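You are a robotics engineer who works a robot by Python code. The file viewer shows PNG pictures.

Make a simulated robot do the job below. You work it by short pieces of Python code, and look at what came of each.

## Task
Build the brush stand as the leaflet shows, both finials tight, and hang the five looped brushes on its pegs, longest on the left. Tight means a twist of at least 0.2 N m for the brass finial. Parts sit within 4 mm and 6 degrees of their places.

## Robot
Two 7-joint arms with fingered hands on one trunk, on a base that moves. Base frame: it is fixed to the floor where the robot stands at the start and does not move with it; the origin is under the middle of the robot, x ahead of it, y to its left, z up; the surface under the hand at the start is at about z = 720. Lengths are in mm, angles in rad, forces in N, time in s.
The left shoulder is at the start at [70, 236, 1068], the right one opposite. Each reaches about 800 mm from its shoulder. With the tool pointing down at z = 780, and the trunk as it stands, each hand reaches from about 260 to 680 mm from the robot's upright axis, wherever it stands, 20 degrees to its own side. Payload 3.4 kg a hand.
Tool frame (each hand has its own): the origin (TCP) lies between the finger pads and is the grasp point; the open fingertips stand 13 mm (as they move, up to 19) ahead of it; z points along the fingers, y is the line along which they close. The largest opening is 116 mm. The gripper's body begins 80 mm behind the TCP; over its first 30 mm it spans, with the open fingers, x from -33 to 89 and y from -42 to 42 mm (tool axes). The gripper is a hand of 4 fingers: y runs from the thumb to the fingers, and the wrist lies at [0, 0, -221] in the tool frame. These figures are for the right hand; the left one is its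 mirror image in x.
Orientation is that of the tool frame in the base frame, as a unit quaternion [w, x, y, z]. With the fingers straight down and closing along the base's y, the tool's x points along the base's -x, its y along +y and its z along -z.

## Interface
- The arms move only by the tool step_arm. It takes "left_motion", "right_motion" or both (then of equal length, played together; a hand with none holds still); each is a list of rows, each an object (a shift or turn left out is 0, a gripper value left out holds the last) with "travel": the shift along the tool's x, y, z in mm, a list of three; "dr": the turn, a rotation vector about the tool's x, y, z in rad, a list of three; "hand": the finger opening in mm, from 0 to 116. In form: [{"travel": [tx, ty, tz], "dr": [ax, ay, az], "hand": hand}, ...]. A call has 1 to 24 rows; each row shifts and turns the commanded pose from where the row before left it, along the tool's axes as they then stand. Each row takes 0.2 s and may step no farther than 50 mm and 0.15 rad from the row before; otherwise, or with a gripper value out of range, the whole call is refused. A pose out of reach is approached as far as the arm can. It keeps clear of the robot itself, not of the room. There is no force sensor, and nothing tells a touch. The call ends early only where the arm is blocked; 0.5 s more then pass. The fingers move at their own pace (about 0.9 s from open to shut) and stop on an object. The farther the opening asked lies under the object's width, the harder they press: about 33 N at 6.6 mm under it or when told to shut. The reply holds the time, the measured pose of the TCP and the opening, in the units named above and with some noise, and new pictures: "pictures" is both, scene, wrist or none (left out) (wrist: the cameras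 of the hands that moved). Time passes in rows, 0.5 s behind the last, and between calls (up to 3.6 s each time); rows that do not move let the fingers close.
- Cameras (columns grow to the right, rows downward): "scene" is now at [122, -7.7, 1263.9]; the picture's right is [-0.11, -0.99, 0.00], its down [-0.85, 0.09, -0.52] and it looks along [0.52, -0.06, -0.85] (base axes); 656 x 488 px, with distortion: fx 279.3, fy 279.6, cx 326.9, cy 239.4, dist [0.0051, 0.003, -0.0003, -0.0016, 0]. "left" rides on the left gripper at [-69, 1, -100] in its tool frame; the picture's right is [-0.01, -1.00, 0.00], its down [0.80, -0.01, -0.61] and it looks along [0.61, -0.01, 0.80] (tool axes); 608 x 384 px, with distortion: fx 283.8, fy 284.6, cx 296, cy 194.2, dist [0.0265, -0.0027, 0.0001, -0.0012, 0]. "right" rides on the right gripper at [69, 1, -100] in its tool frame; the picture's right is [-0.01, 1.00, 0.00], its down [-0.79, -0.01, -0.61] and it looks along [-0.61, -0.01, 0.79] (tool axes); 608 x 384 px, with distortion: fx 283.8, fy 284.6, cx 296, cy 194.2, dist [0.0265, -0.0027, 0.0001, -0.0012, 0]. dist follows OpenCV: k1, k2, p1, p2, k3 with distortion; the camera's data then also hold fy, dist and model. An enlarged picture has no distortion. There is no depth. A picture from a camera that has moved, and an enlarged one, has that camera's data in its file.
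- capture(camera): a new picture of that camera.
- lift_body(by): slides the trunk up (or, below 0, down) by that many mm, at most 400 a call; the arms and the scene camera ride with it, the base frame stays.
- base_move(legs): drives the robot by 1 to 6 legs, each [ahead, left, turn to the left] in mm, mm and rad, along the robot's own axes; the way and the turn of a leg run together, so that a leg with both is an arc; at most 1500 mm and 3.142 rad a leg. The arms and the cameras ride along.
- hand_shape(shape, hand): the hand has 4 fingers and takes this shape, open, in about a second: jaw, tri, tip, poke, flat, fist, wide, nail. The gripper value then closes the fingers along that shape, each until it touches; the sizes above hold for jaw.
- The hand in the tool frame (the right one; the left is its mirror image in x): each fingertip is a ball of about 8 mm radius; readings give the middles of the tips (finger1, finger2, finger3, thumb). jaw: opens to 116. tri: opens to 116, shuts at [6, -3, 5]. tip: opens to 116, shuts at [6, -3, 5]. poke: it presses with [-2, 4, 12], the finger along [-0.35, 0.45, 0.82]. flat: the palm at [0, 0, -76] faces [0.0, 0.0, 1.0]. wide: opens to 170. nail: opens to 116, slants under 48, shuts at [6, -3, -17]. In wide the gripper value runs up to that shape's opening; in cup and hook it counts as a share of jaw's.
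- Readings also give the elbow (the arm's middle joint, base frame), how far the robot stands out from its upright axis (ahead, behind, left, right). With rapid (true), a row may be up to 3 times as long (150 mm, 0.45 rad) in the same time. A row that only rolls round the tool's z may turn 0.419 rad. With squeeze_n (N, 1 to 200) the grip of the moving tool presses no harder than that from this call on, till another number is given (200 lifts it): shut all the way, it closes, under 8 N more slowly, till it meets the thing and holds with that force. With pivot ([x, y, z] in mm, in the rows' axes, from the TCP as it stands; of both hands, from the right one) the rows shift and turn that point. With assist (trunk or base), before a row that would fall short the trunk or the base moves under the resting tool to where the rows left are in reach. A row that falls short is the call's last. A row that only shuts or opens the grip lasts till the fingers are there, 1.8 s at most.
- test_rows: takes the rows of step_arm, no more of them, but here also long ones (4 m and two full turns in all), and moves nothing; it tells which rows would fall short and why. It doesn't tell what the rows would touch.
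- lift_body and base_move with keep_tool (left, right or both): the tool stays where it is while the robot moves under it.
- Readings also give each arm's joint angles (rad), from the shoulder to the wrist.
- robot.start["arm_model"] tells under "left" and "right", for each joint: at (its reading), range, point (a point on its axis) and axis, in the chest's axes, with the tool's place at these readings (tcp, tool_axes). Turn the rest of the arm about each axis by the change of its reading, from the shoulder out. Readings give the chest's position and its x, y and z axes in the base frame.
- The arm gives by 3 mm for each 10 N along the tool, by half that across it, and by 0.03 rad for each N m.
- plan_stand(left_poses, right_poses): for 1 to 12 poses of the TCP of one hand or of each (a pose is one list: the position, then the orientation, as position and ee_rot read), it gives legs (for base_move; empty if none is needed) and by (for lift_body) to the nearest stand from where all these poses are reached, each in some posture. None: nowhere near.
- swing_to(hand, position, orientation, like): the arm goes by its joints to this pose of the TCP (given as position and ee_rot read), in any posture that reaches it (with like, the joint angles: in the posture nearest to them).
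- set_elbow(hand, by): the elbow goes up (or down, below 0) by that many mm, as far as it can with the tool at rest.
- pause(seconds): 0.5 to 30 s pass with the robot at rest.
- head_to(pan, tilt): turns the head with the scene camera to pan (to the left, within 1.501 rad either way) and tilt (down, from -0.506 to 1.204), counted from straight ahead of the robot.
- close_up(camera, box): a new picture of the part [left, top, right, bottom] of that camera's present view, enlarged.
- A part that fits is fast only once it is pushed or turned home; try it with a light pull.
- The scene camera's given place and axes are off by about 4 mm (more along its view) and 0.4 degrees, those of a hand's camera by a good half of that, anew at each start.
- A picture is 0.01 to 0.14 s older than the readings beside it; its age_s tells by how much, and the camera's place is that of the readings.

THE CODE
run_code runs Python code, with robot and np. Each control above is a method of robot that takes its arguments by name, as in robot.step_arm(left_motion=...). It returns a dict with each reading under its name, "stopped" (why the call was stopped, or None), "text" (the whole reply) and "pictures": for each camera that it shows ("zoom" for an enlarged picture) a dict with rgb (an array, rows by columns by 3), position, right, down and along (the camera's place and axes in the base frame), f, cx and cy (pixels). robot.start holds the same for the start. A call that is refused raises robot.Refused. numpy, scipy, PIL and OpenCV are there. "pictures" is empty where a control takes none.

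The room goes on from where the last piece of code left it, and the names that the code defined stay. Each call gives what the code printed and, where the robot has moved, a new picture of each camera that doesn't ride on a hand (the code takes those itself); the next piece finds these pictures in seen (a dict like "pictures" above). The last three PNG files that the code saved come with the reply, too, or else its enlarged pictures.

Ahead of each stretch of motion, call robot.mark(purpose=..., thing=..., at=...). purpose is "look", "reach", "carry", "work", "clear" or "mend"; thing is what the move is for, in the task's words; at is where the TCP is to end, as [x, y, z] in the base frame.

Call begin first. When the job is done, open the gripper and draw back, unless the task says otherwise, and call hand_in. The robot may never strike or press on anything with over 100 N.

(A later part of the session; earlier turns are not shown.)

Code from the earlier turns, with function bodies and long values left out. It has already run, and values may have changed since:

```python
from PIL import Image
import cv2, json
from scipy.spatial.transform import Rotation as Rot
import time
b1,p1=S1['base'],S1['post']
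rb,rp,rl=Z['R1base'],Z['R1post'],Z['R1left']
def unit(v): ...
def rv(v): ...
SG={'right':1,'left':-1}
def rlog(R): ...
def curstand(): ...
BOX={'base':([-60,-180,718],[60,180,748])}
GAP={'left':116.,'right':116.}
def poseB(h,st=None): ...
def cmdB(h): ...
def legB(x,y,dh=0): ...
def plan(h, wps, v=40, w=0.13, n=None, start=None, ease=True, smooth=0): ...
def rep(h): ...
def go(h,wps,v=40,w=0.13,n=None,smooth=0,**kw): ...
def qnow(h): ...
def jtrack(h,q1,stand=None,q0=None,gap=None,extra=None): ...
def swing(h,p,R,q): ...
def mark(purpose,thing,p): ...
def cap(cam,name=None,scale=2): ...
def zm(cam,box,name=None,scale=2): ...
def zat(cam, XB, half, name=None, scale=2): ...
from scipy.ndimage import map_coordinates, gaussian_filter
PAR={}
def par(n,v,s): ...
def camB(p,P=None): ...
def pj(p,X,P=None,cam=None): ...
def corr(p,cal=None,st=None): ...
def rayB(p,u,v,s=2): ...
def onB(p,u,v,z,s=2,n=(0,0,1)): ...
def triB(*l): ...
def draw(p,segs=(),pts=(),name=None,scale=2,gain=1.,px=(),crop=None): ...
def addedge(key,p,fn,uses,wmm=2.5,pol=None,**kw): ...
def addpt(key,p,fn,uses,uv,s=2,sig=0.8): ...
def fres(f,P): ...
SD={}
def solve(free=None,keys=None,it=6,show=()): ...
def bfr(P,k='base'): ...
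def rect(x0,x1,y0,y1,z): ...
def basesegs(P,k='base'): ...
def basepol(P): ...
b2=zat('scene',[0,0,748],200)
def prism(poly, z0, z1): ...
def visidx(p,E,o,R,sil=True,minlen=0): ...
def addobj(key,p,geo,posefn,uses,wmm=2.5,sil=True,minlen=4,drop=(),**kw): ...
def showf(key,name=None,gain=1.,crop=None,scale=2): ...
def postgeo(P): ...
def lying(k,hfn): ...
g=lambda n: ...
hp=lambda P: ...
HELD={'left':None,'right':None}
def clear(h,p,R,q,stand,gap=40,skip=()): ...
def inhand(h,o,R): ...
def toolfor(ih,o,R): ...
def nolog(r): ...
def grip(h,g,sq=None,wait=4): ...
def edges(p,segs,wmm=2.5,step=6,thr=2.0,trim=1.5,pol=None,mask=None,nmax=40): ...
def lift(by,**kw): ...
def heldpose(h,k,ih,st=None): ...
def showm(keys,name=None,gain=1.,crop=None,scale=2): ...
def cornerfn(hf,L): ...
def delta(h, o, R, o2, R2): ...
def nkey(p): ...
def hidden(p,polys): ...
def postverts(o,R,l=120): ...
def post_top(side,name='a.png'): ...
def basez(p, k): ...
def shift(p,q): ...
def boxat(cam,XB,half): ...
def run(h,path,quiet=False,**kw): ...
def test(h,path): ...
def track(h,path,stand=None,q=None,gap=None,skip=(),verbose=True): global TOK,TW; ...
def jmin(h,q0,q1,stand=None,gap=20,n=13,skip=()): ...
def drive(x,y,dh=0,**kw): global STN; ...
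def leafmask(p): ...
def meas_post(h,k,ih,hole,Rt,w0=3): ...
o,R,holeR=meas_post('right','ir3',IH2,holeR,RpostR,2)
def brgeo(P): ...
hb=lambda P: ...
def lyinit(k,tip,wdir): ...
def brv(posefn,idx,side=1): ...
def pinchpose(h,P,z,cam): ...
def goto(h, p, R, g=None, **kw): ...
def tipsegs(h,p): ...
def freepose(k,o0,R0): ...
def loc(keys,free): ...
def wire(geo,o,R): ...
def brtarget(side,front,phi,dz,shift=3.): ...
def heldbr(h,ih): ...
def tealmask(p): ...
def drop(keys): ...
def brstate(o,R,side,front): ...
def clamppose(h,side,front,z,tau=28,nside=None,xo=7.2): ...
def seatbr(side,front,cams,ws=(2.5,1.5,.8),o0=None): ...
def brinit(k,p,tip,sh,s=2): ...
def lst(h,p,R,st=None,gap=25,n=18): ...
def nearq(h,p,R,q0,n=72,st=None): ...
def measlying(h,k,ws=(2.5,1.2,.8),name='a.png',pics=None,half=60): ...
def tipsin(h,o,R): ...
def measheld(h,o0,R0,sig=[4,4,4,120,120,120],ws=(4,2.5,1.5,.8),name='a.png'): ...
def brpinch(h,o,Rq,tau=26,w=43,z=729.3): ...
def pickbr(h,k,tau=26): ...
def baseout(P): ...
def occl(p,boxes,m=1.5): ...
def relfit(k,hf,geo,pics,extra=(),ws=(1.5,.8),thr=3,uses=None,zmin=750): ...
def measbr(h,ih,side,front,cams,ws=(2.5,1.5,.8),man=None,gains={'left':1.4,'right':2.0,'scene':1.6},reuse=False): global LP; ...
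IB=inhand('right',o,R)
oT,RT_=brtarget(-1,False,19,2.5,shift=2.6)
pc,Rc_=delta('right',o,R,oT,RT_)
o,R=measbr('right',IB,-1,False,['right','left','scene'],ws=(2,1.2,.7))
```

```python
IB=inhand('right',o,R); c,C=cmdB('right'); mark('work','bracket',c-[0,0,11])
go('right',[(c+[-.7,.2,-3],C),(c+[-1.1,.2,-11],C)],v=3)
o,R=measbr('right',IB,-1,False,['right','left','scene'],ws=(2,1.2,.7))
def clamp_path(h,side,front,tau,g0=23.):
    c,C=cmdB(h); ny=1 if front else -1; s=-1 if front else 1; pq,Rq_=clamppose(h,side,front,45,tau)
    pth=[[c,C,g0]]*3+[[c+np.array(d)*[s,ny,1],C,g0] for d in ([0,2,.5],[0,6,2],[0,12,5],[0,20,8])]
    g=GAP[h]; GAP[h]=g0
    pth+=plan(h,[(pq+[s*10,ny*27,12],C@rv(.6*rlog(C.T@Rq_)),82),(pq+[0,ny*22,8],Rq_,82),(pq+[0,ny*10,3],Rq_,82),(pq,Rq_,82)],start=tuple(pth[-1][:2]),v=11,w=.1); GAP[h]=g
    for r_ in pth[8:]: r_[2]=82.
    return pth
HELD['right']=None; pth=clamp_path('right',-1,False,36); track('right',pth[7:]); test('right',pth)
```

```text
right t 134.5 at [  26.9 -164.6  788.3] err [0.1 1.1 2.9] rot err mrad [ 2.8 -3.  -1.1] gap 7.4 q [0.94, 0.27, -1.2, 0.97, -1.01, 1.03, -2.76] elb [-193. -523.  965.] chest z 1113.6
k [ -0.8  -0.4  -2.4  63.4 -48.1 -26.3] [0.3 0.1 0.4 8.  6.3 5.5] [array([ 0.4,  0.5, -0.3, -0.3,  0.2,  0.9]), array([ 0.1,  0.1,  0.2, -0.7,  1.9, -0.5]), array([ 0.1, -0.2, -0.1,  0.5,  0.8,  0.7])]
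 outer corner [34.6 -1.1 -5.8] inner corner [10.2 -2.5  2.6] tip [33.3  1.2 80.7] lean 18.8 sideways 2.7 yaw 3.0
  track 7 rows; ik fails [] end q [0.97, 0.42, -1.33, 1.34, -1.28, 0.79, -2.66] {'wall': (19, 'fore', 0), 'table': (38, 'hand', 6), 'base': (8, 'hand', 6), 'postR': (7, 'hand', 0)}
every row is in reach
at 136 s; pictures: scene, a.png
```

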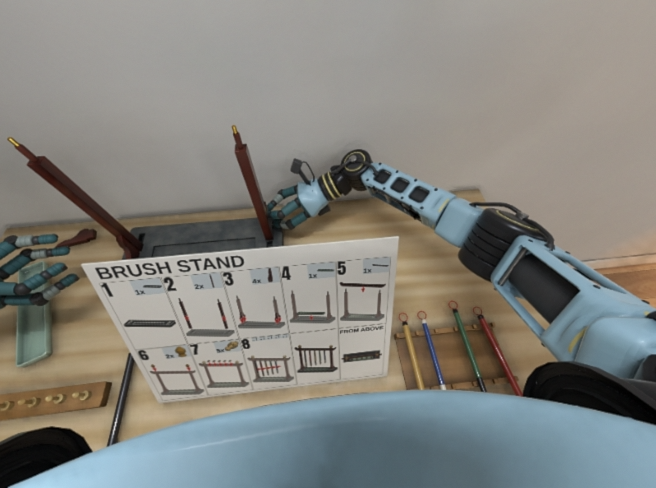

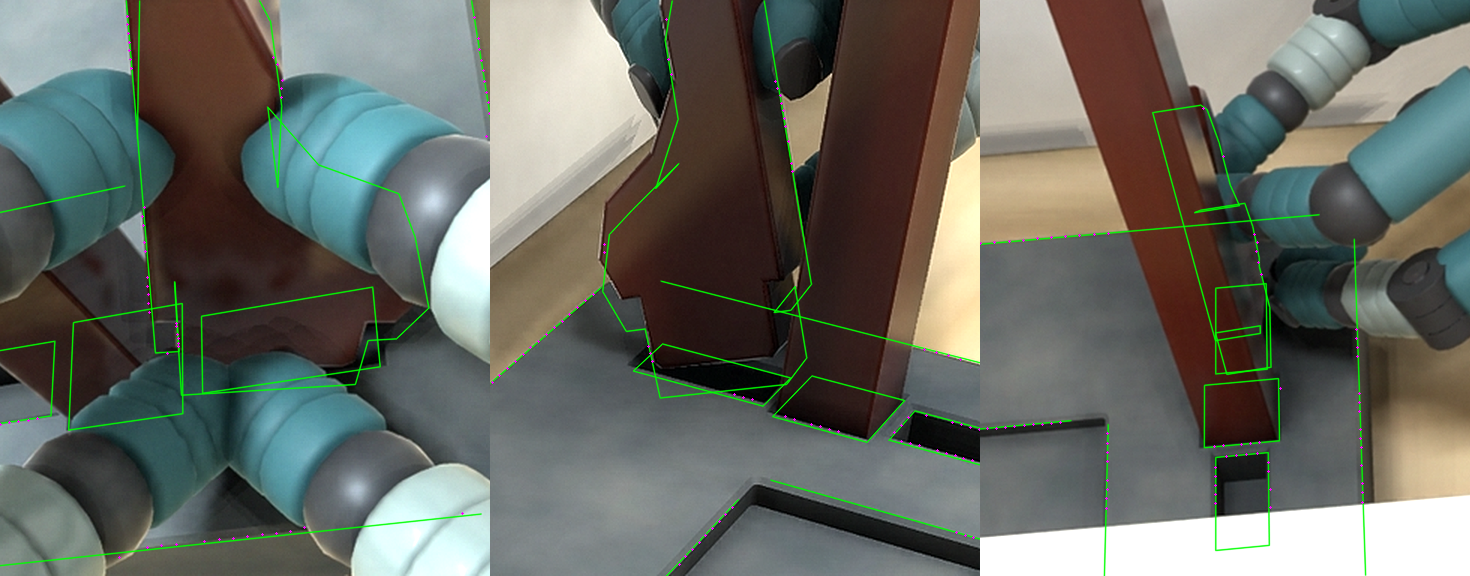

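```python
IB2=inhand('right',o+[0,0,6],R)
o,R=measbr('right',IB2,-1,False,['right','left','scene'],ws=(1.2,.7),man=[(0,[0,1,4,5],1,[(153,320),(178,321),(366,324),(396,321)]),(1,[0,1,4,5,6,7,8],-1,[(780,279),(764,280),(640,298),(622,298),(600,257),(605,204),(652,150)])]); tipsin('right',o,R)
draw(LP[1],name='b.png',gain=2.5,scale=4,crop=[800,650,1700,1250])
```

```text
k [  0.9   1.5   1.8 -60.2  32.7  41.5] [0.1 0.1 0.2 5.6 6.7 3.5] [array([ 0.2,  0.6, -0.8,  0. ,  0.3,  1.3]), array([-0. ,  0.2, -0.1, -1.1,  2.1, -1.9]), array([ 0.1, -0.1, -0. ,  0.4,  0.8,  1. ])]
 outer corner [35.9 -0.7 -0.6] inner corner [11.5 -0.3  8. ] tip [35.5  0.9 86. ] lean 19.4 sideways 0.8 yaw -1.1
  tips in part [[19.3, 36.5, 3.0], [15.5, 1.9, 19.2], [5.7, 0.7, 19.5], [-4.0, 36.0, 1.8]]
at 136 s; pictures: a.png, b.png
```

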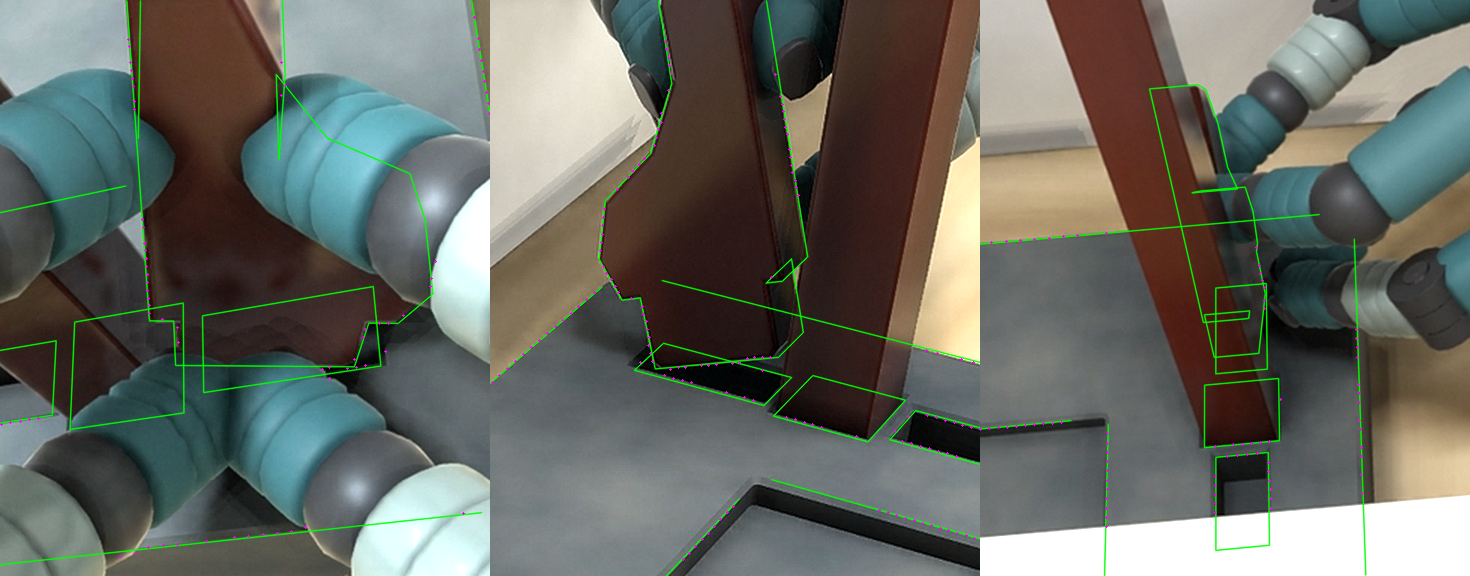

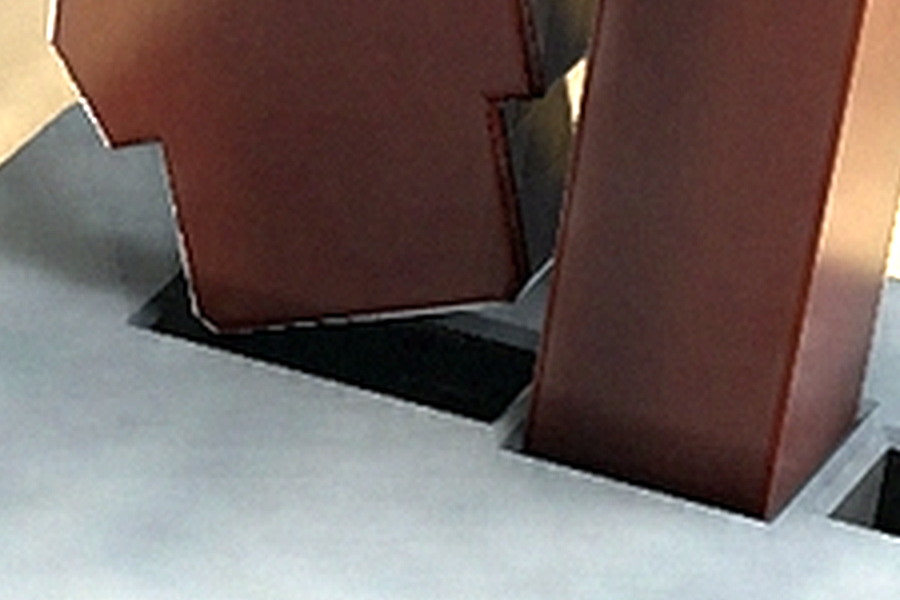

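```python
IB=inhand('right',o,R); oT,RT_=brtarget(-1,False,21.5,2,shift=2.9); mark('mend','bracket',cmdB('right')[0])
m,M=poseB('right'); c,C=cmdB('right'); pc,Rc_=delta('right',o,R,oT+[0,.3,0],RT_); pc=pc+[0,0,2.3]
go('right',[(c+[0,0,4.5],C),(pc,Rc_)],n=4)
o,R=measbr('right',IB,-1,False,['right','left','scene'],ws=(1.5,1,.7)); print(clear('right',*poseB('right'),qnow('right'),curstand(),14))
```

```text
right t 137.6 at [  28.3 -164.8  792.1] err [-0.8  0.7  1.8] rot err mrad [-5.7  0.3 -0.9] gap 7.9 q [0.95, 0.24, -1.18, 0.91, -0.98, 1.09, -2.77] elb [-193. -513.  963.] chest z 1113.4
k [ -0.4   1.4   2.2 -30.6 -13.2  24.4] [0.1 0.1 0.2 7.7 3.6 3.7] [array([ 0.5, -0.1, -0.5, -0.2, -1. ,  0.9]), array([-0.1,  0.3,  0.1, -0.7,  0.2, -0.6]), array([ 0.1, -0.2,  0. ,  1.4,  1. , -0.7])]
 outer corner [36.2  0.2  1.2] inner corner [12.2  1.2 10.9] tip [39.9  3.  87.6] lean 22.2 sideways 1.2 yaw -2.4
{'wall': (9, 'fore'), 'leaf': (62, 'fore'), 'table': (43, 'hand'), 'base': (13, 'hand'), 'postL': (285, 'hand'), 'postR': (2, 'hand'), 'brLF': (289, 'hand')}
at 138 s; pictures: scene, a.png
```

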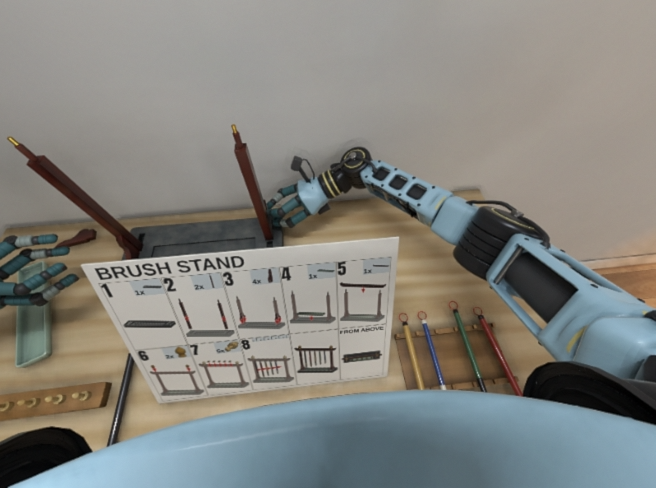

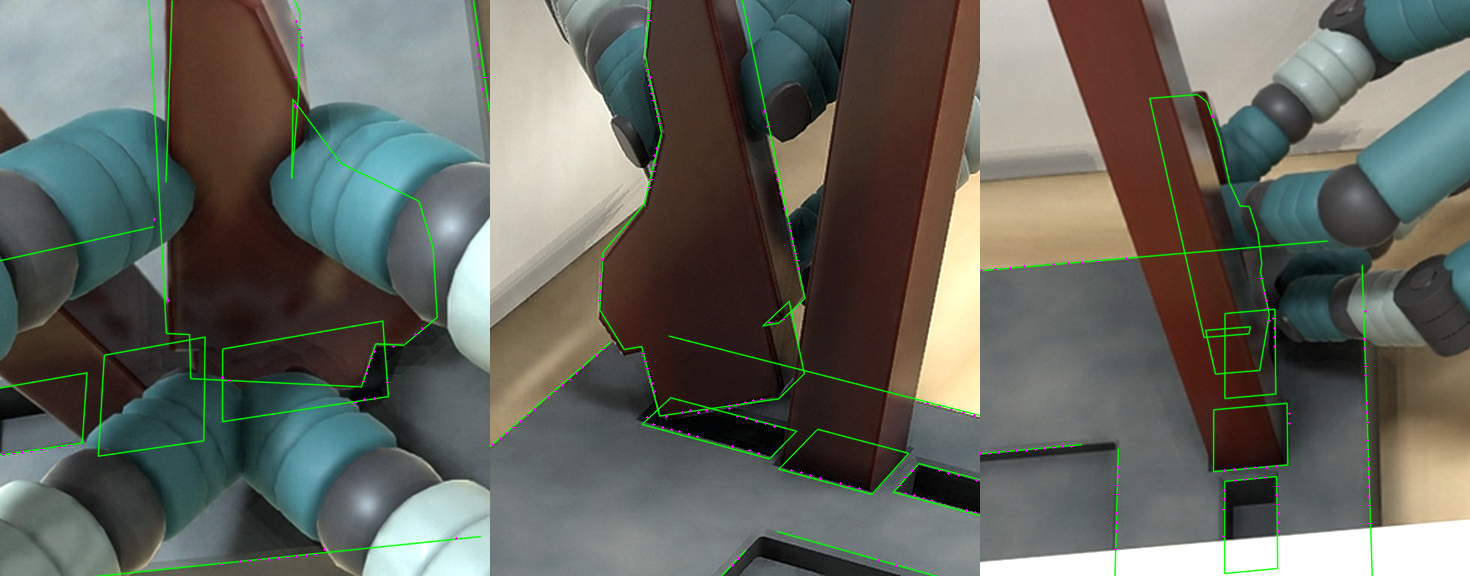

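```python
o,R=measbr('right',IB,-1,False,['right','left','scene'],ws=(.8,.6),man=[(0,[0,1,4,5],1,[(173,349),(198,349),(376,345),(403,344)]),(1,[4,5,6,7,8],-1,[(642,351),(624,354),(599,317),(602,262),(645,205)])]); tipsin('right',o,R)
```

```text
k [-1.7  1.9  0.3 57.5 -5.4  5.9] [0.1 0.1 0.2 6.4 7.2 3.5] [array([ 0.3, -0. , -0.1,  0.1,  0.1,  0.9]), array([-0.2,  0.4,  0. , -0.6,  0.3, -0.9]), array([ 0.1, -0.2,  0. ,  1.4,  0.9, -0.6])]
 outer corner [36.1  0.4  0.2] inner corner [12.3 -0.8 10.5] tip [41.7  0.3 86.5] lean 23.4 sideways 0.9 yaw 2.6
  tips in part [[17.6, 37.8, 1.9], [12.5, 3.8, 19.3], [1.2, 2.5, 18.0], [-6.7, 35.6, 2.2]]
at 138 s; pictures: a.png
```

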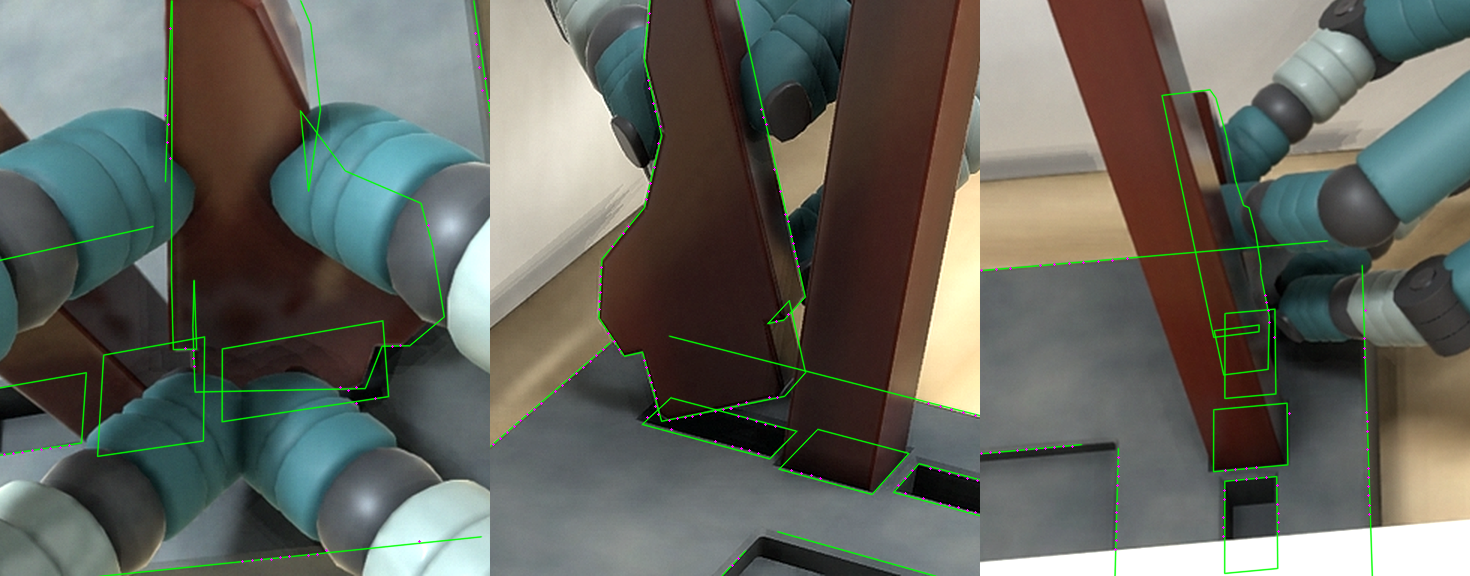

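```python
IB=inhand('right',o,R); c,C=cmdB('right'); bxs=boxat('left',holeR+[26,0,5],45)
go('right',[(c+[0.4,0,-4.5],C)],n=3)
p=zm('left',bxs); draw(p,name='a.png',gain=2.2,scale=1.5)
```

```text
right t 138.8 at [  31.3 -166.2  788.4] err [ 1.8 -0.6  2.6] rot err mrad [-0.9 -1.2 -2.5] gap 7.8 q [0.95, 0.23, -1.18, 0.88, -0.98, 1.09, -2.79] elb [-194. -515.  964.] chest z 1113.4
at 139 s; pictures: scene, a.png
```

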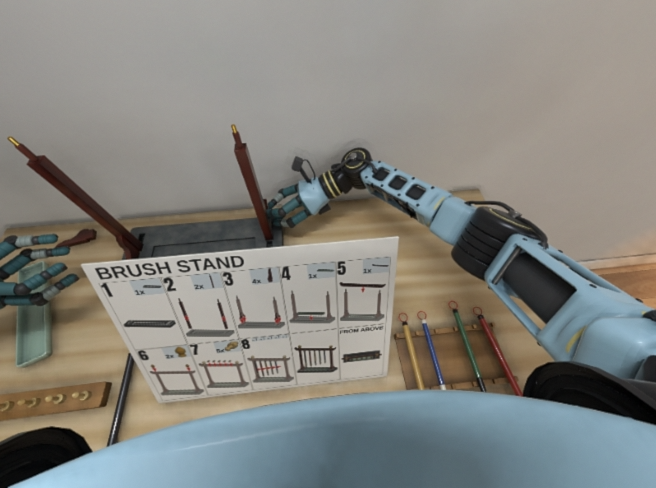

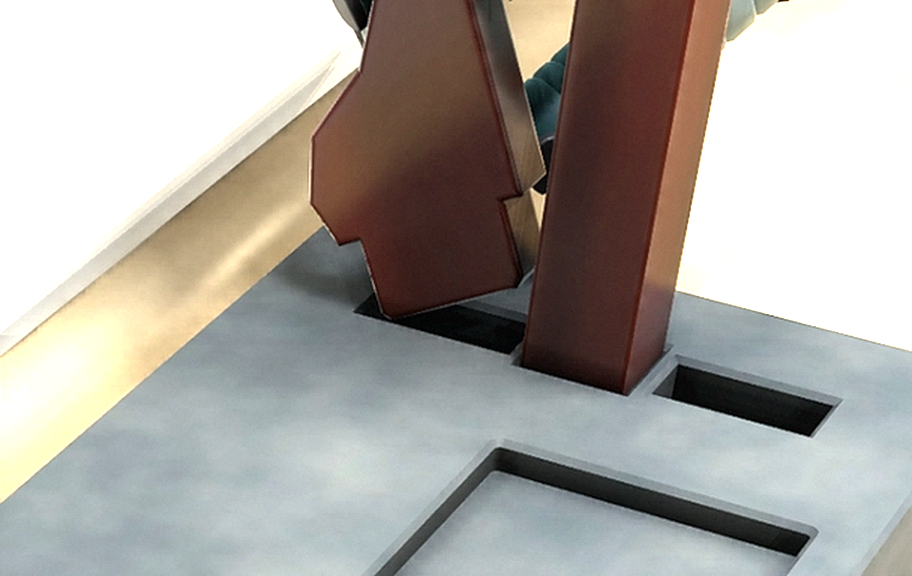

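```python
o,R=heldpose('right','k',IB)({'k':np.zeros(6)})
LP=[zat('right',o+R@[14,8,0],45),p,zat('scene',o+R@[12,5,0],85)]
Image.fromarray(np.hstack([draw(LP[0],gain=2.2,scale=2,crop=[200,100,1000,700]),draw(p,gain=2.2,scale=6,crop=[1200,850,2200,1450])])).save('a.png')
```

```text
at 139 s; pictures: a.png
```

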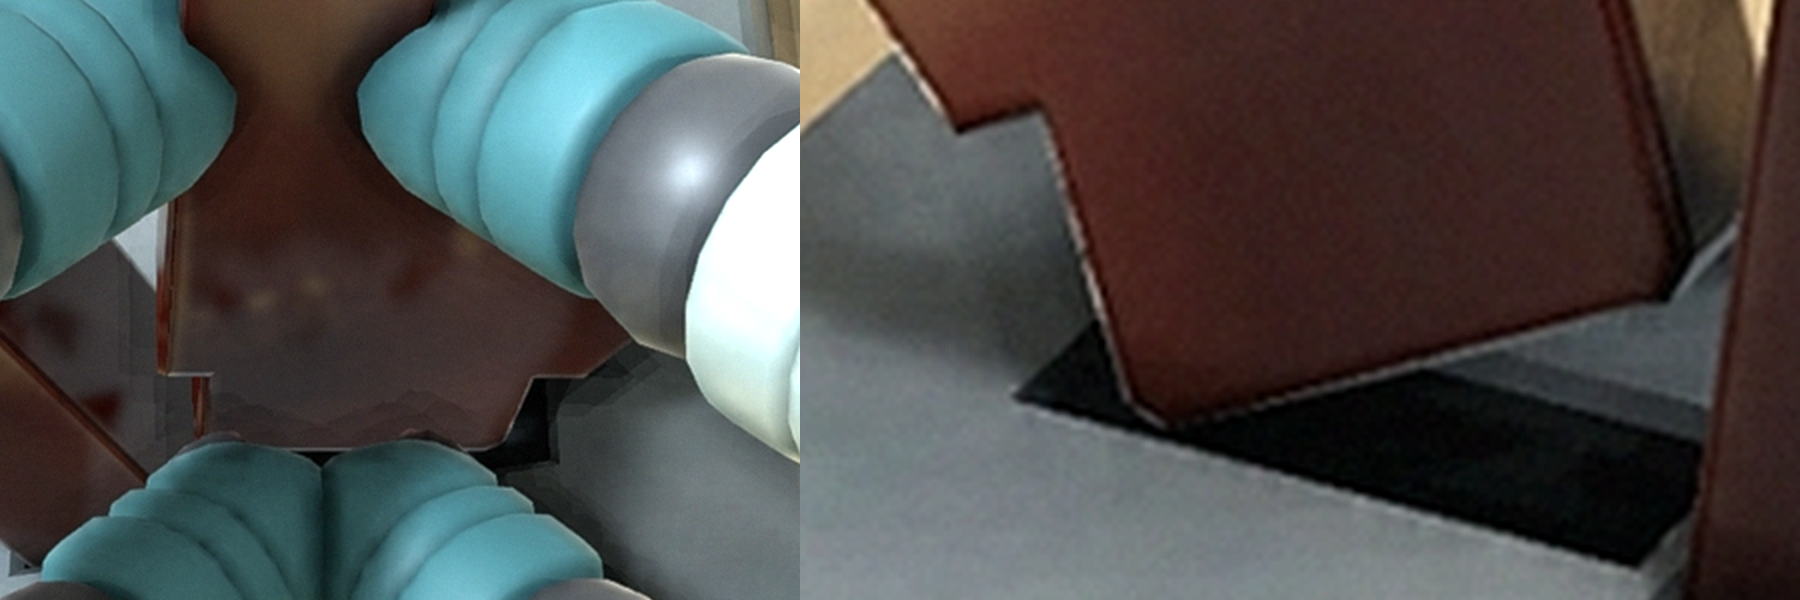

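```python
c,C=cmdB('right')
pth=[[c+np.array(d),C,GAP['right']] for d in ([-1,1.2,0],[-1.5,2.4,0],[-1.5,2.4,0],[-1.5,0,0],[-1.5,-2,0],[-1.5,-2,0],[-1.5,.3,0])]
run('right',pth)
p=zm('left',bxs); LP=[zat('right',o+R@[14,8,0],45),p]
Image.fromarray(np.hstack([draw(LP[0],gain=2.2,scale=1.5,crop=[150,0,750,576]),draw(p,gain=2.2,scale=2.5,crop=[400,50,1100,626])])).save('a.png')
```

```text
right t 140.8 at [  28.8 -166.2  789.6] err [ 0.8 -0.9  3.8] rot err mrad [-0.3 -4.9 -5. ] gap 7.9 q [0.94, 0.24, -1.18, 0.9, -0.98, 1.09, -2.78] elb [-192. -517.  963.] chest z 1113.4
at 141 s; pictures: scene, a.png
```

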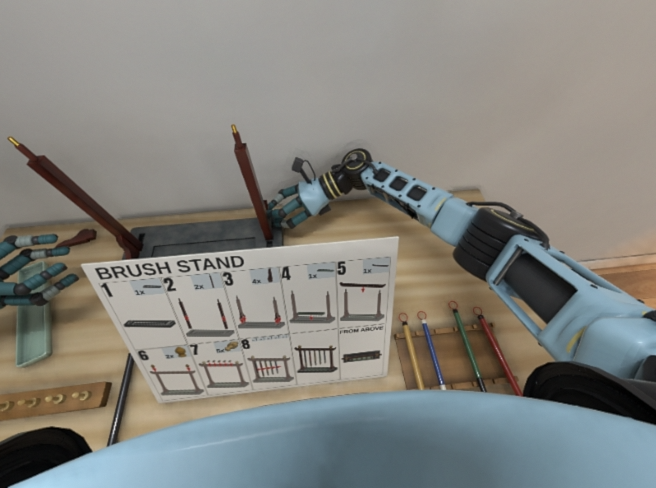

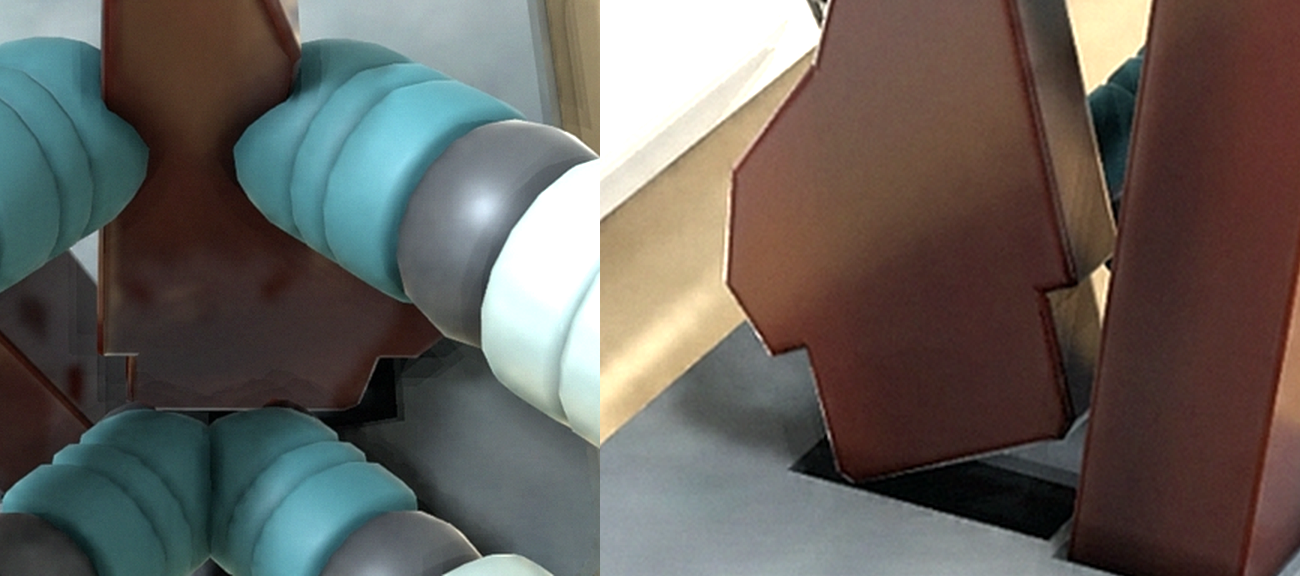

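```python
c,C=cmdB('right'); go('right',[(c+[1,0,6.5],C)],n=3)
def cem(pics,geo,o,R,piv,sig,iters=14,N=400,blur=(.9,.45),boxes=None,zmin=750,seed=0):
    rg=np.random.default_rng(seed); D=[]; boxes=[BOX[n] for n in BOX if n!='base'] if boxes is None else boxes
    for p in pics:
        cam=camB(p); ppm=p['f']/((piv-cam[0])@cam[1][:,2]); idx=visidx(p,geo,o,R,True,3); X=[];T=[]; om=occl(p,boxes); lm=leafmask(p) if p['cam']=='scene' else (lambda c,X:False)
        for i in idx:
            a,b=geo[i][:2]; n=max(2,int(np.linalg.norm(b-a)/1.5))
            for t in (np.arange(n)+.5)/n:
                x=a+t*(b-a); W=o+R@x
                if W[2]>zmin and not om(0,W) and not lm(pj(p,W,cam=cam)[0],W): X.append(x);T.append(unit(b-a))
        im=np.log(p['rgb'].astype(np.float32)+12); r=p['rgb'].astype(int); tm=cv2.dilate(((r[...,2]>r[...,0]+12)&(r[...,1]>r[...,0]+12)).astype(np.uint8),np.ones((5,5),np.uint8)); G=[]
        for bl in blur:
            s=max(.8,bl*ppm); gx=gaussian_filter(im,(s,s,0),order=(0,1,0))*s; gy=gaussian_filter(im,(s,s,0),order=(1,0,0))*s; G.append(np.concatenate([gx,gy],2)*(1-tm[...,None]))
        if X: D.append((p,cam,np.array(X),np.array(T),G))
    mu=np.zeros(6); Cv=np.diag(np.array(sig,float)**2); sig=np.array(sig,float)
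    def score(V,lv):
        Q=Rot.from_rotvec(V[:,3:]/1000).as_matrix(); sc=0
        for p,cam,X,T,G in D:
            W=np.einsum('nij,mj->nmi',Q,o+X@R.T-piv)+piv+V[:,None,:3]; Tw=np.einsum('nij,mj->nmi',Q,T@R.T); a=pj(p,W.reshape(-1,3),cam=cam); d=pj(p,(W+.01*Tw).reshape(-1,3),cam=cam)-a; d/=np.linalg.norm(d,axis=1)[:,None]+1e-12
            H_,W_=G[lv].shape[:2]; ok=(a[:,0]>0)&(a[:,0]<W_-1)&(a[:,1]>0)&(a[:,1]<H_-1); g=G[lv][np.clip(np.round(a[:,1]).astype(int),0,H_-1),np.clip(np.round(a[:,0]).astype(int),0,W_-1)]
            m=np.linalg.norm(-g[:,:3]*d[:,1:]+g[:,3:]*d[:,:1],axis=1); sc=sc+(ok*m/(m+.08)).reshape(len(V),-1).sum(1)
        return sc-0.5*((V/sig)**2).sum(1)
    for it in range(iters):
        V=rg.multivariate_normal(mu,Cv,N*(4 if it==0 else 1)); V[0]=mu; s=score(V,0 if it<iters*.55 else 1); E=V[np.argsort(-s)[:N//10]]; Cv=.6*np.cov((E).T)+.4*Cv*.8; mu=E.mean(0)
    Q=rv(mu[3:]/1000); return piv+mu[:3]+Q@(o-piv),Q@R,float(score(mu[None],1)[0])
def measbr(h,ih,side,front,cams,sig=[2,2,2,50,50,50],gains={'left':1.5,'right':2.0,'scene':1.6}):
    global LP
    t,T=poseB(h); o,R=t+T@ih[0],T@ih[1]; LP=pics=[zat(c_,o+R@[12,10,0],62 if c_==h else 85) for c_ in cams]
    posts=[BOX[n] for n in BOX if n!='base']; V=np.array([x for s in wire(brgeo(PAR),o,R) for x in s]); keys=[]
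    for w in (2,1.2):
        keys=[]
        for i,p in enumerate(pics):
            lm=leafmask(p) if p['cam']=='scene' else (lambda c,X:False); tm=tealmask(p); om=occl(p,posts); hm=hidden(p,[V]); bm=lambda c,X:hm(c,X) or lm(c,X) or tm(c,X) or om(c,X)
            addedge('r_b%d'%i,p,basesegs,['base'],w,pol=basepol,thr=1.5,mask=bm); addedge('r_c%d'%i,p,baseout,['base'],w,thr=2.5,mask=bm); keys+=['r_b%d'%i,'r_c%d'%i]
        loc(keys,[nkey(p) for p in pics])
    c=[cem(pics,brgeo(PAR),o,R,t+T@[19*SG[h],0,5],sig,seed=s) for s in range(3)]; print('scores',[round(x[2],1) for x in c]); o,R,_=max(c,key=lambda x:x[2])
    par('k',np.zeros(6),[1,1,1,20,20,20]); pf=freepose('k',o,R); keys=relfit('k',pf,brgeo,pics,ws=(.7,.5),thr=1.5); o,R=pf(PAR); brstate(o,R,side,front); tipsin(h,o,R)
    Image.fromarray(np.hstack([showm(['r_o%d'%i,'r_b%d'%i,'r_c%d'%i],gain=gains[c_],scale=1.5,crop=[210,0,700,576] if c_!='scene' else [240,80,730,656]) for i,c_ in enumerate(cams)])).save('a.png'); drop(keys)
    return o,R
PAR['brt'][0]=11.6
t0=time.time(); o,R=measbr('right',IB,-1,False,['right','left','scene']); print(time.time()-t0)
```

```text
right t 142.0 at [  29.4 -164.9  793. ] err [0.4 0.3 0.7] rot err mrad [-3.8 -1.7 -0.8] gap 7.0 q [0.95, 0.24, -1.18, 0.91, -0.99, 1.09, -2.77] elb [-193. -516.  962.] chest z 1112.5
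scores [179.4, 180.2, 181.4]
 outer corner [34.9  0.5  0.9] inner corner [11.3 -0.4 11.3] tip [41.2  1.7 87.2] lean 23.8 sideways 1.6 yaw 2.2
  tips in part [[19.2, 38.9, 3.2], [15.9, 3.9, 18.7], [3.9, 3.4, 18.8], [-4.2, 36.2, 4.0]]
10.046354532241821
at 142 s; pictures: scene, a.png
```

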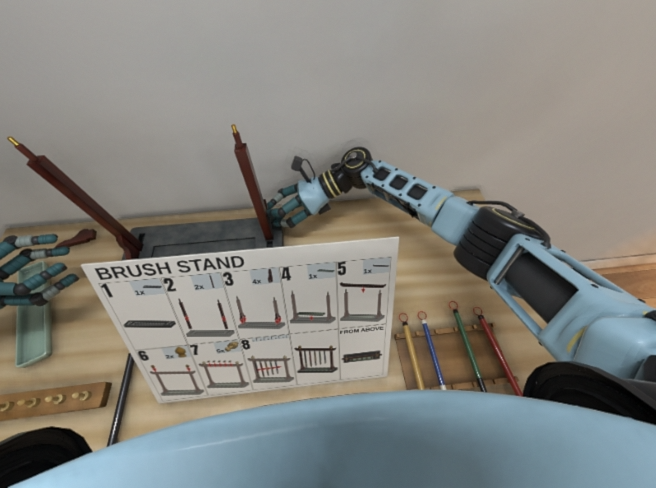

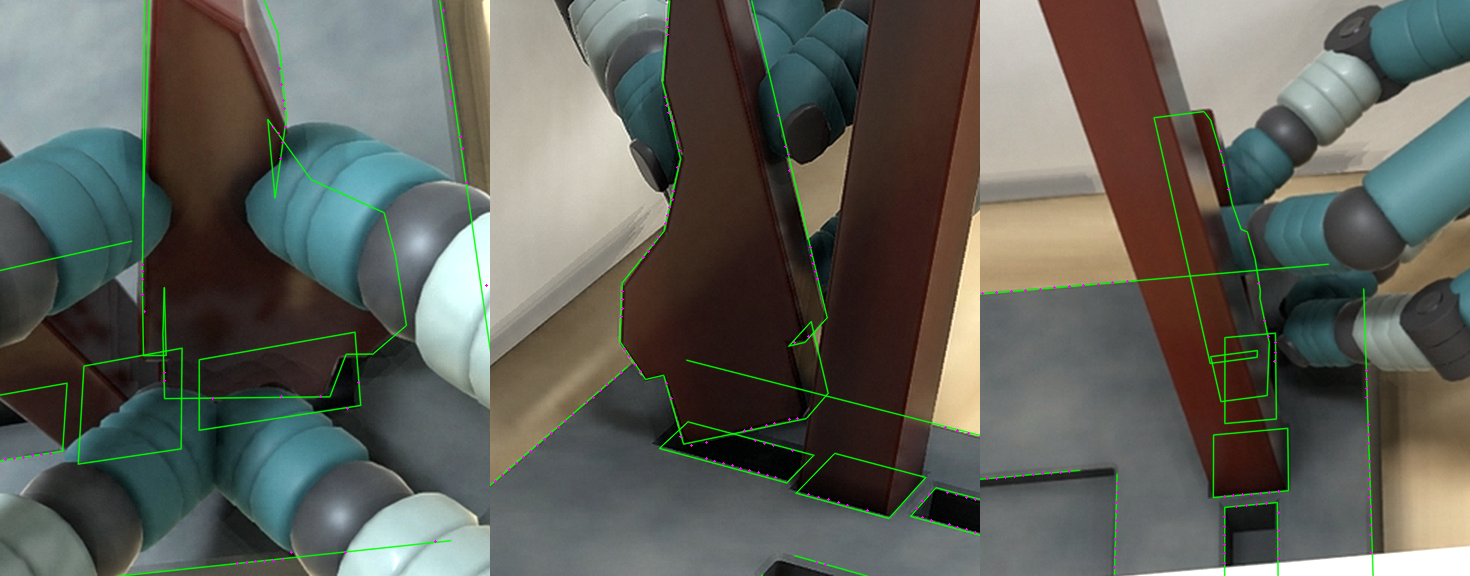

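```python
def brtilt(side,front,phi,beta,ylow,z,xo=36.4):
    # beta>0 tips the top toward the holding hand; the low corner is then the one on the hand's side
    ob_,Rb=bfr(PAR); ny=1 if front else -1; s=-1 if front else 1; _,R=brtarget(side,front,phi,0)
    R=rv(-ny*Rb[:,0]*np.radians(beta))@R
    return ob_+Rb@[s*xo,150*side+ny*ylow,z]-R@[29.2,-13.7,6],R
def corners(o,R,side,front):
    ob_,Rb=bfr(PAR); ny=1 if front else -1; s=-1 if front else 1
    print('  corner on hand side / far side (out, toward hand, up):',[((Rb.T@(o+R@[29.2,-13.7,n]-ob_)-[0,150*side,0])*[s,ny,1]).round(1).tolist() for n in (6,-6)])
IB=inhand('right',o,R); oT,RT_=brtilt(-1,False,22,14,4.2,1.3); corners(oT,RT_,-1,False)
pc,Rc_=delta('right',o,R,oT,RT_); pth=plan('right',[(pc+[0,0,1.5],Rc_),(pc,Rc_)],v=6,w=.07); q=track('right',pth,gap=14); track('right',plan('right',[(pc-[0,0,10],Rc_)],start=(pc,Rc_)),q=q,gap=14)
assert test('right',pth+plan('right',[(pc-[0,0,10],Rc_)],start=(pc,Rc_)))
```

```text
corner on hand side / far side (out, toward hand, up): [[36.4, 4.2, 1.3], [36.4, -7.4, 4.2]]
  track 5 rows; ik fails [] end q [0.72, 0.11, -0.72, 0.77, -1.14, 1.25, -3.0] {'wall': (8, 'fore', 0), 'leaf': (43, 'fore', 4), 'table': (26, 'hand', 4), 'base': (10, 'hand', 4), 'postR': (3, 'hand', 0)}
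  track 1 rows; ik fails [0] end q [0.65, -0.04, -0.3, 0.72, -1.57, 1.41, -3.0] {'wall': (20, 'fore', 0), 'leaf': (18, 'fore', 0), 'table': (16, 'hand', 0), 'base': (0, 'hand', 0), 'postR': (5, 'hand', 0)}
every row is in reach
at 142 s; pictures: scene
```

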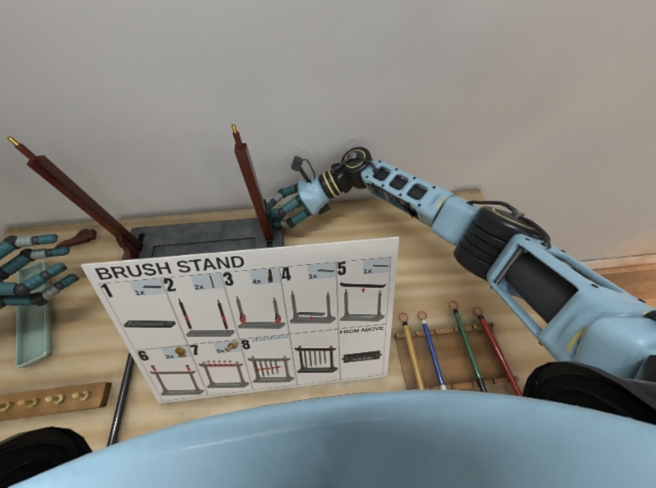

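```python
oT,RT_=brtilt(-1,False,22,11,4.6,1.0)
pc,Rc_=delta('right',o,R,oT,RT_); pth=plan('right',[(pc+[0,0,1.5],Rc_),(pc,Rc_)],v=6,w=.07); run('right',pth)
o,R=measbr('right',IB,-1,False,['right','left','scene'],sig=[1.5,1.5,1.5,35,35,35]); corners(o,R,-1,False); print(clear('right',*poseB('right'),qnow('right'),curstand(),14))
```

```text
right t 143.6 at [  28.6 -170.9  790.7] err [0.1 1.5 0.9] rot err mrad [-4.   0.9  0.7] gap 7.0 q [0.83, 0.23, -1.05, 0.85, -0.87, 1.11, -2.99] elb [-209. -512.  940.] chest z 1112.5
scores [183.1, 180.7, 182.5]
 outer corner [35.4  2.7  3. ] inner corner [11.6  1.2 13.2] tip [ 40.6 -15.7  87.5] lean 23.7 sideways -11.8 yaw 3.3
  tips in part [[19.1, 38.6, 2.1], [16.8, 4.1, 18.8], [4.8, 3.3, 19.1], [-4.1, 35.5, 3.4]]
  corner on hand side / far side (out, toward hand, up): [[35.1, 3.1, 1.6], [35.5, -8.6, 4.1]]
{'wall': (20, 'fore'), 'leaf': (60, 'fore'), 'table': (35, 'hand'), 'base': (11, 'hand'), 'postL': (295, 'hand'), 'postR': (3, 'hand'), 'brLF': (299, 'hand')}
at 144 s; pictures: scene, a.png
```

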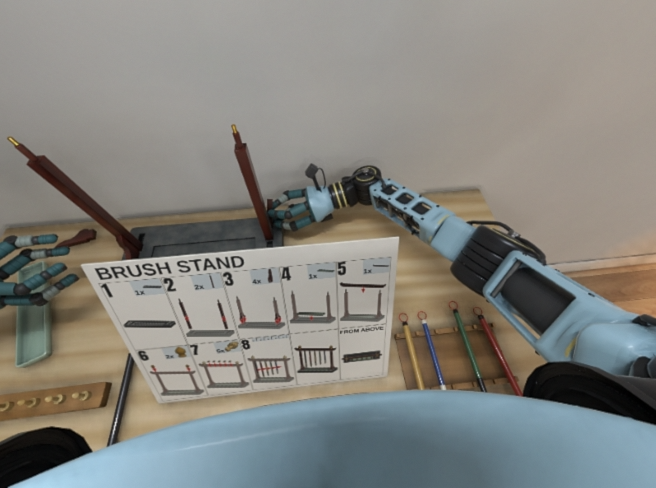

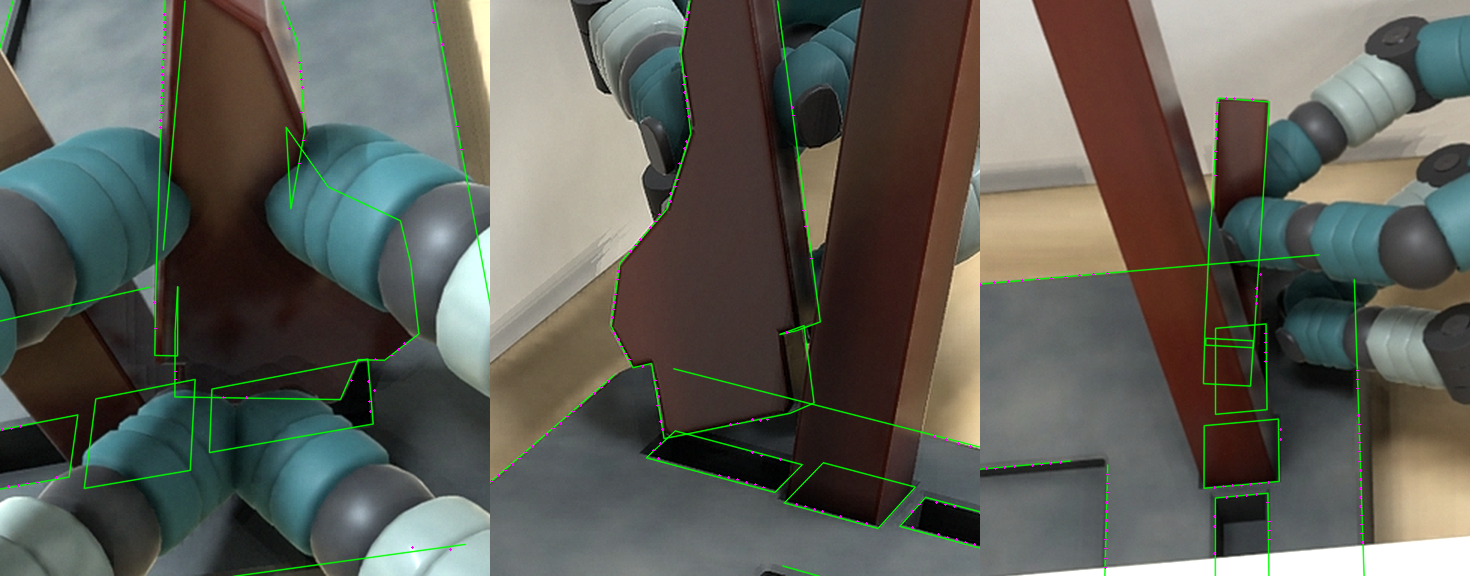

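```python
IB=inhand('right',o,R); mark('work','bracket',cmdB('right')[0]-[0,0,10])
def P_(phi,beta,y,z,xo=36.4): return list(delta('right',o,R,*brtilt(-1,False,phi,beta,y,z,xo)))+[GAP['right']]
run('right',[P_(23,11.5,3.8,0),P_(23,11.5,4.2,-1.8),P_(23,11.5,5.8,-1.9),P_(23,11.5,7.3,-2.0),P_(23,11,7.4,-3.2),P_(22.5,9,7.3,-4.6)])
o,R=measbr('right',IB,-1,False,['right','left','scene'],sig=[1.5,1.5,1.5,45,45,45]); corners(o,R,-1,False)
```

```text
right t 145.4 at [  30.  -175.   784.4] err [ 0.6 -0.4  0. ] rot err mrad [2.5 1.1 6.4] gap 7.0 q [0.84, 0.22, -1.04, 0.83, -0.94, 1.14, -2.97] elb [-206. -515.  939.] chest z 1111.6
scores [173.0, 172.4, 173.7]
 outer corner [39.  -2.1 -4.1] inner corner [14.9 -2.5  5.4] tip [ 41.3 -18.1  81. ] lean 21.6 sideways -11.0 yaw 0.8
  tips in part [[18.3, 38.1, 1.5], [16.1, 4.4, 19.7], [4.1, 3.9, 20.6], [-6.1, 37.7, 3.4]]
  corner on hand side / far side (out, toward hand, up): [[38.6, 8.0, -5.3], [39.3, -3.8, -3.1]]
at 145 s; pictures: scene, a.png
```

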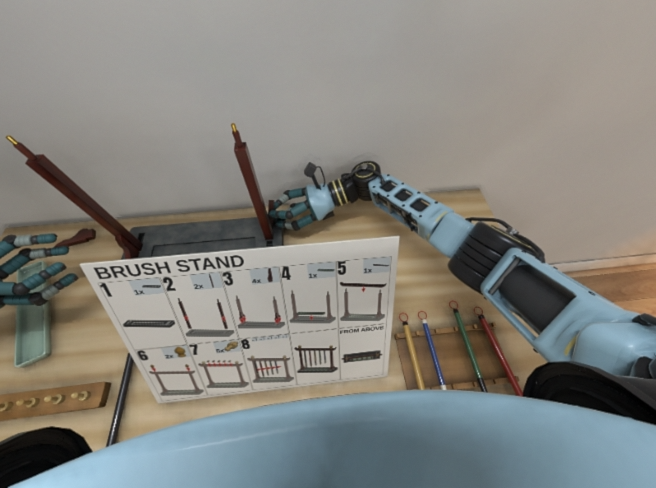

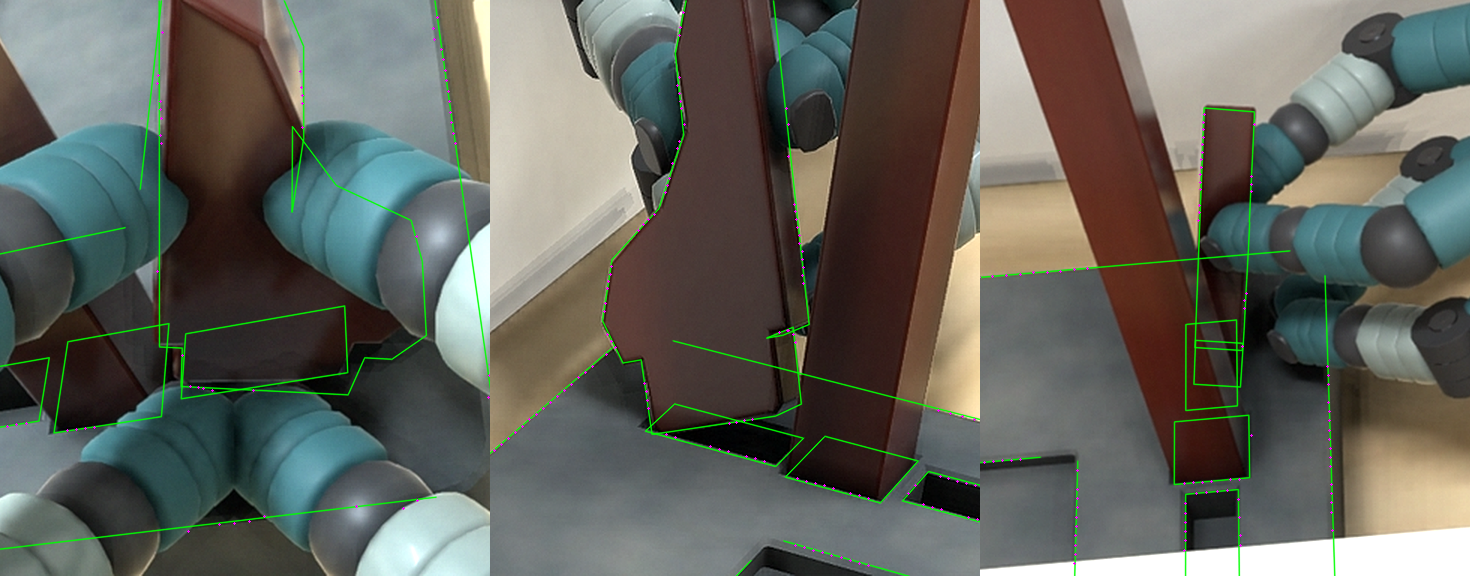

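```python
t,T=poseB('right'); o,R=t+T@IB[0],T@IB[1]; corners(o,R,-1,False)
run('right',[P_(22.5,6.5,7.0,-5.6,36.3),P_(22,4,6.8,-6.5,36.2),P_(22,2,6.6,-7.3,36),P_(22,0,6.3,-8,35.9),P_(22,0,6.1,-8.6,35.9)])
o,R=measbr('right',IB,-1,False,['right','left','scene'],sig=[1.5,1.5,1.5,45,45,45]); corners(o,R,-1,False)
```

```text
corner on hand side / far side (out, toward hand, up): [[36.7, 9.0, -5.4], [36.7, -2.9, -3.4]]
right t 147.0 at [  28.1 -164.4  782. ] err [-0.1  0.6 -1. ] rot err mrad [-0.1 -0.9  0. ] gap 7.0 q [0.9, 0.26, -1.15, 0.98, -1.07, 1.03, -2.76] elb [-200. -520.  955.] chest z 1111.6
scores [132.0, 132.3, 131.4]
 outer corner [ 33.7   0.6 -11.6] inner corner [ 9.8  0.7 -1.7] tip [38.1  5.  74.7] lean 22.7 sideways 3.0 yaw -0.3
  tips in part [[19.3, 41.0, 4.7], [17.4, 5.6, 19.6], [5.4, 4.7, 19.8], [-5.1, 39.6, 5.3]]
  corner on hand side / far side (out, toward hand, up): [[33.7, 5.4, -11.5], [33.5, -6.6, -12.1]]
at 147 s; pictures: scene, a.png
```

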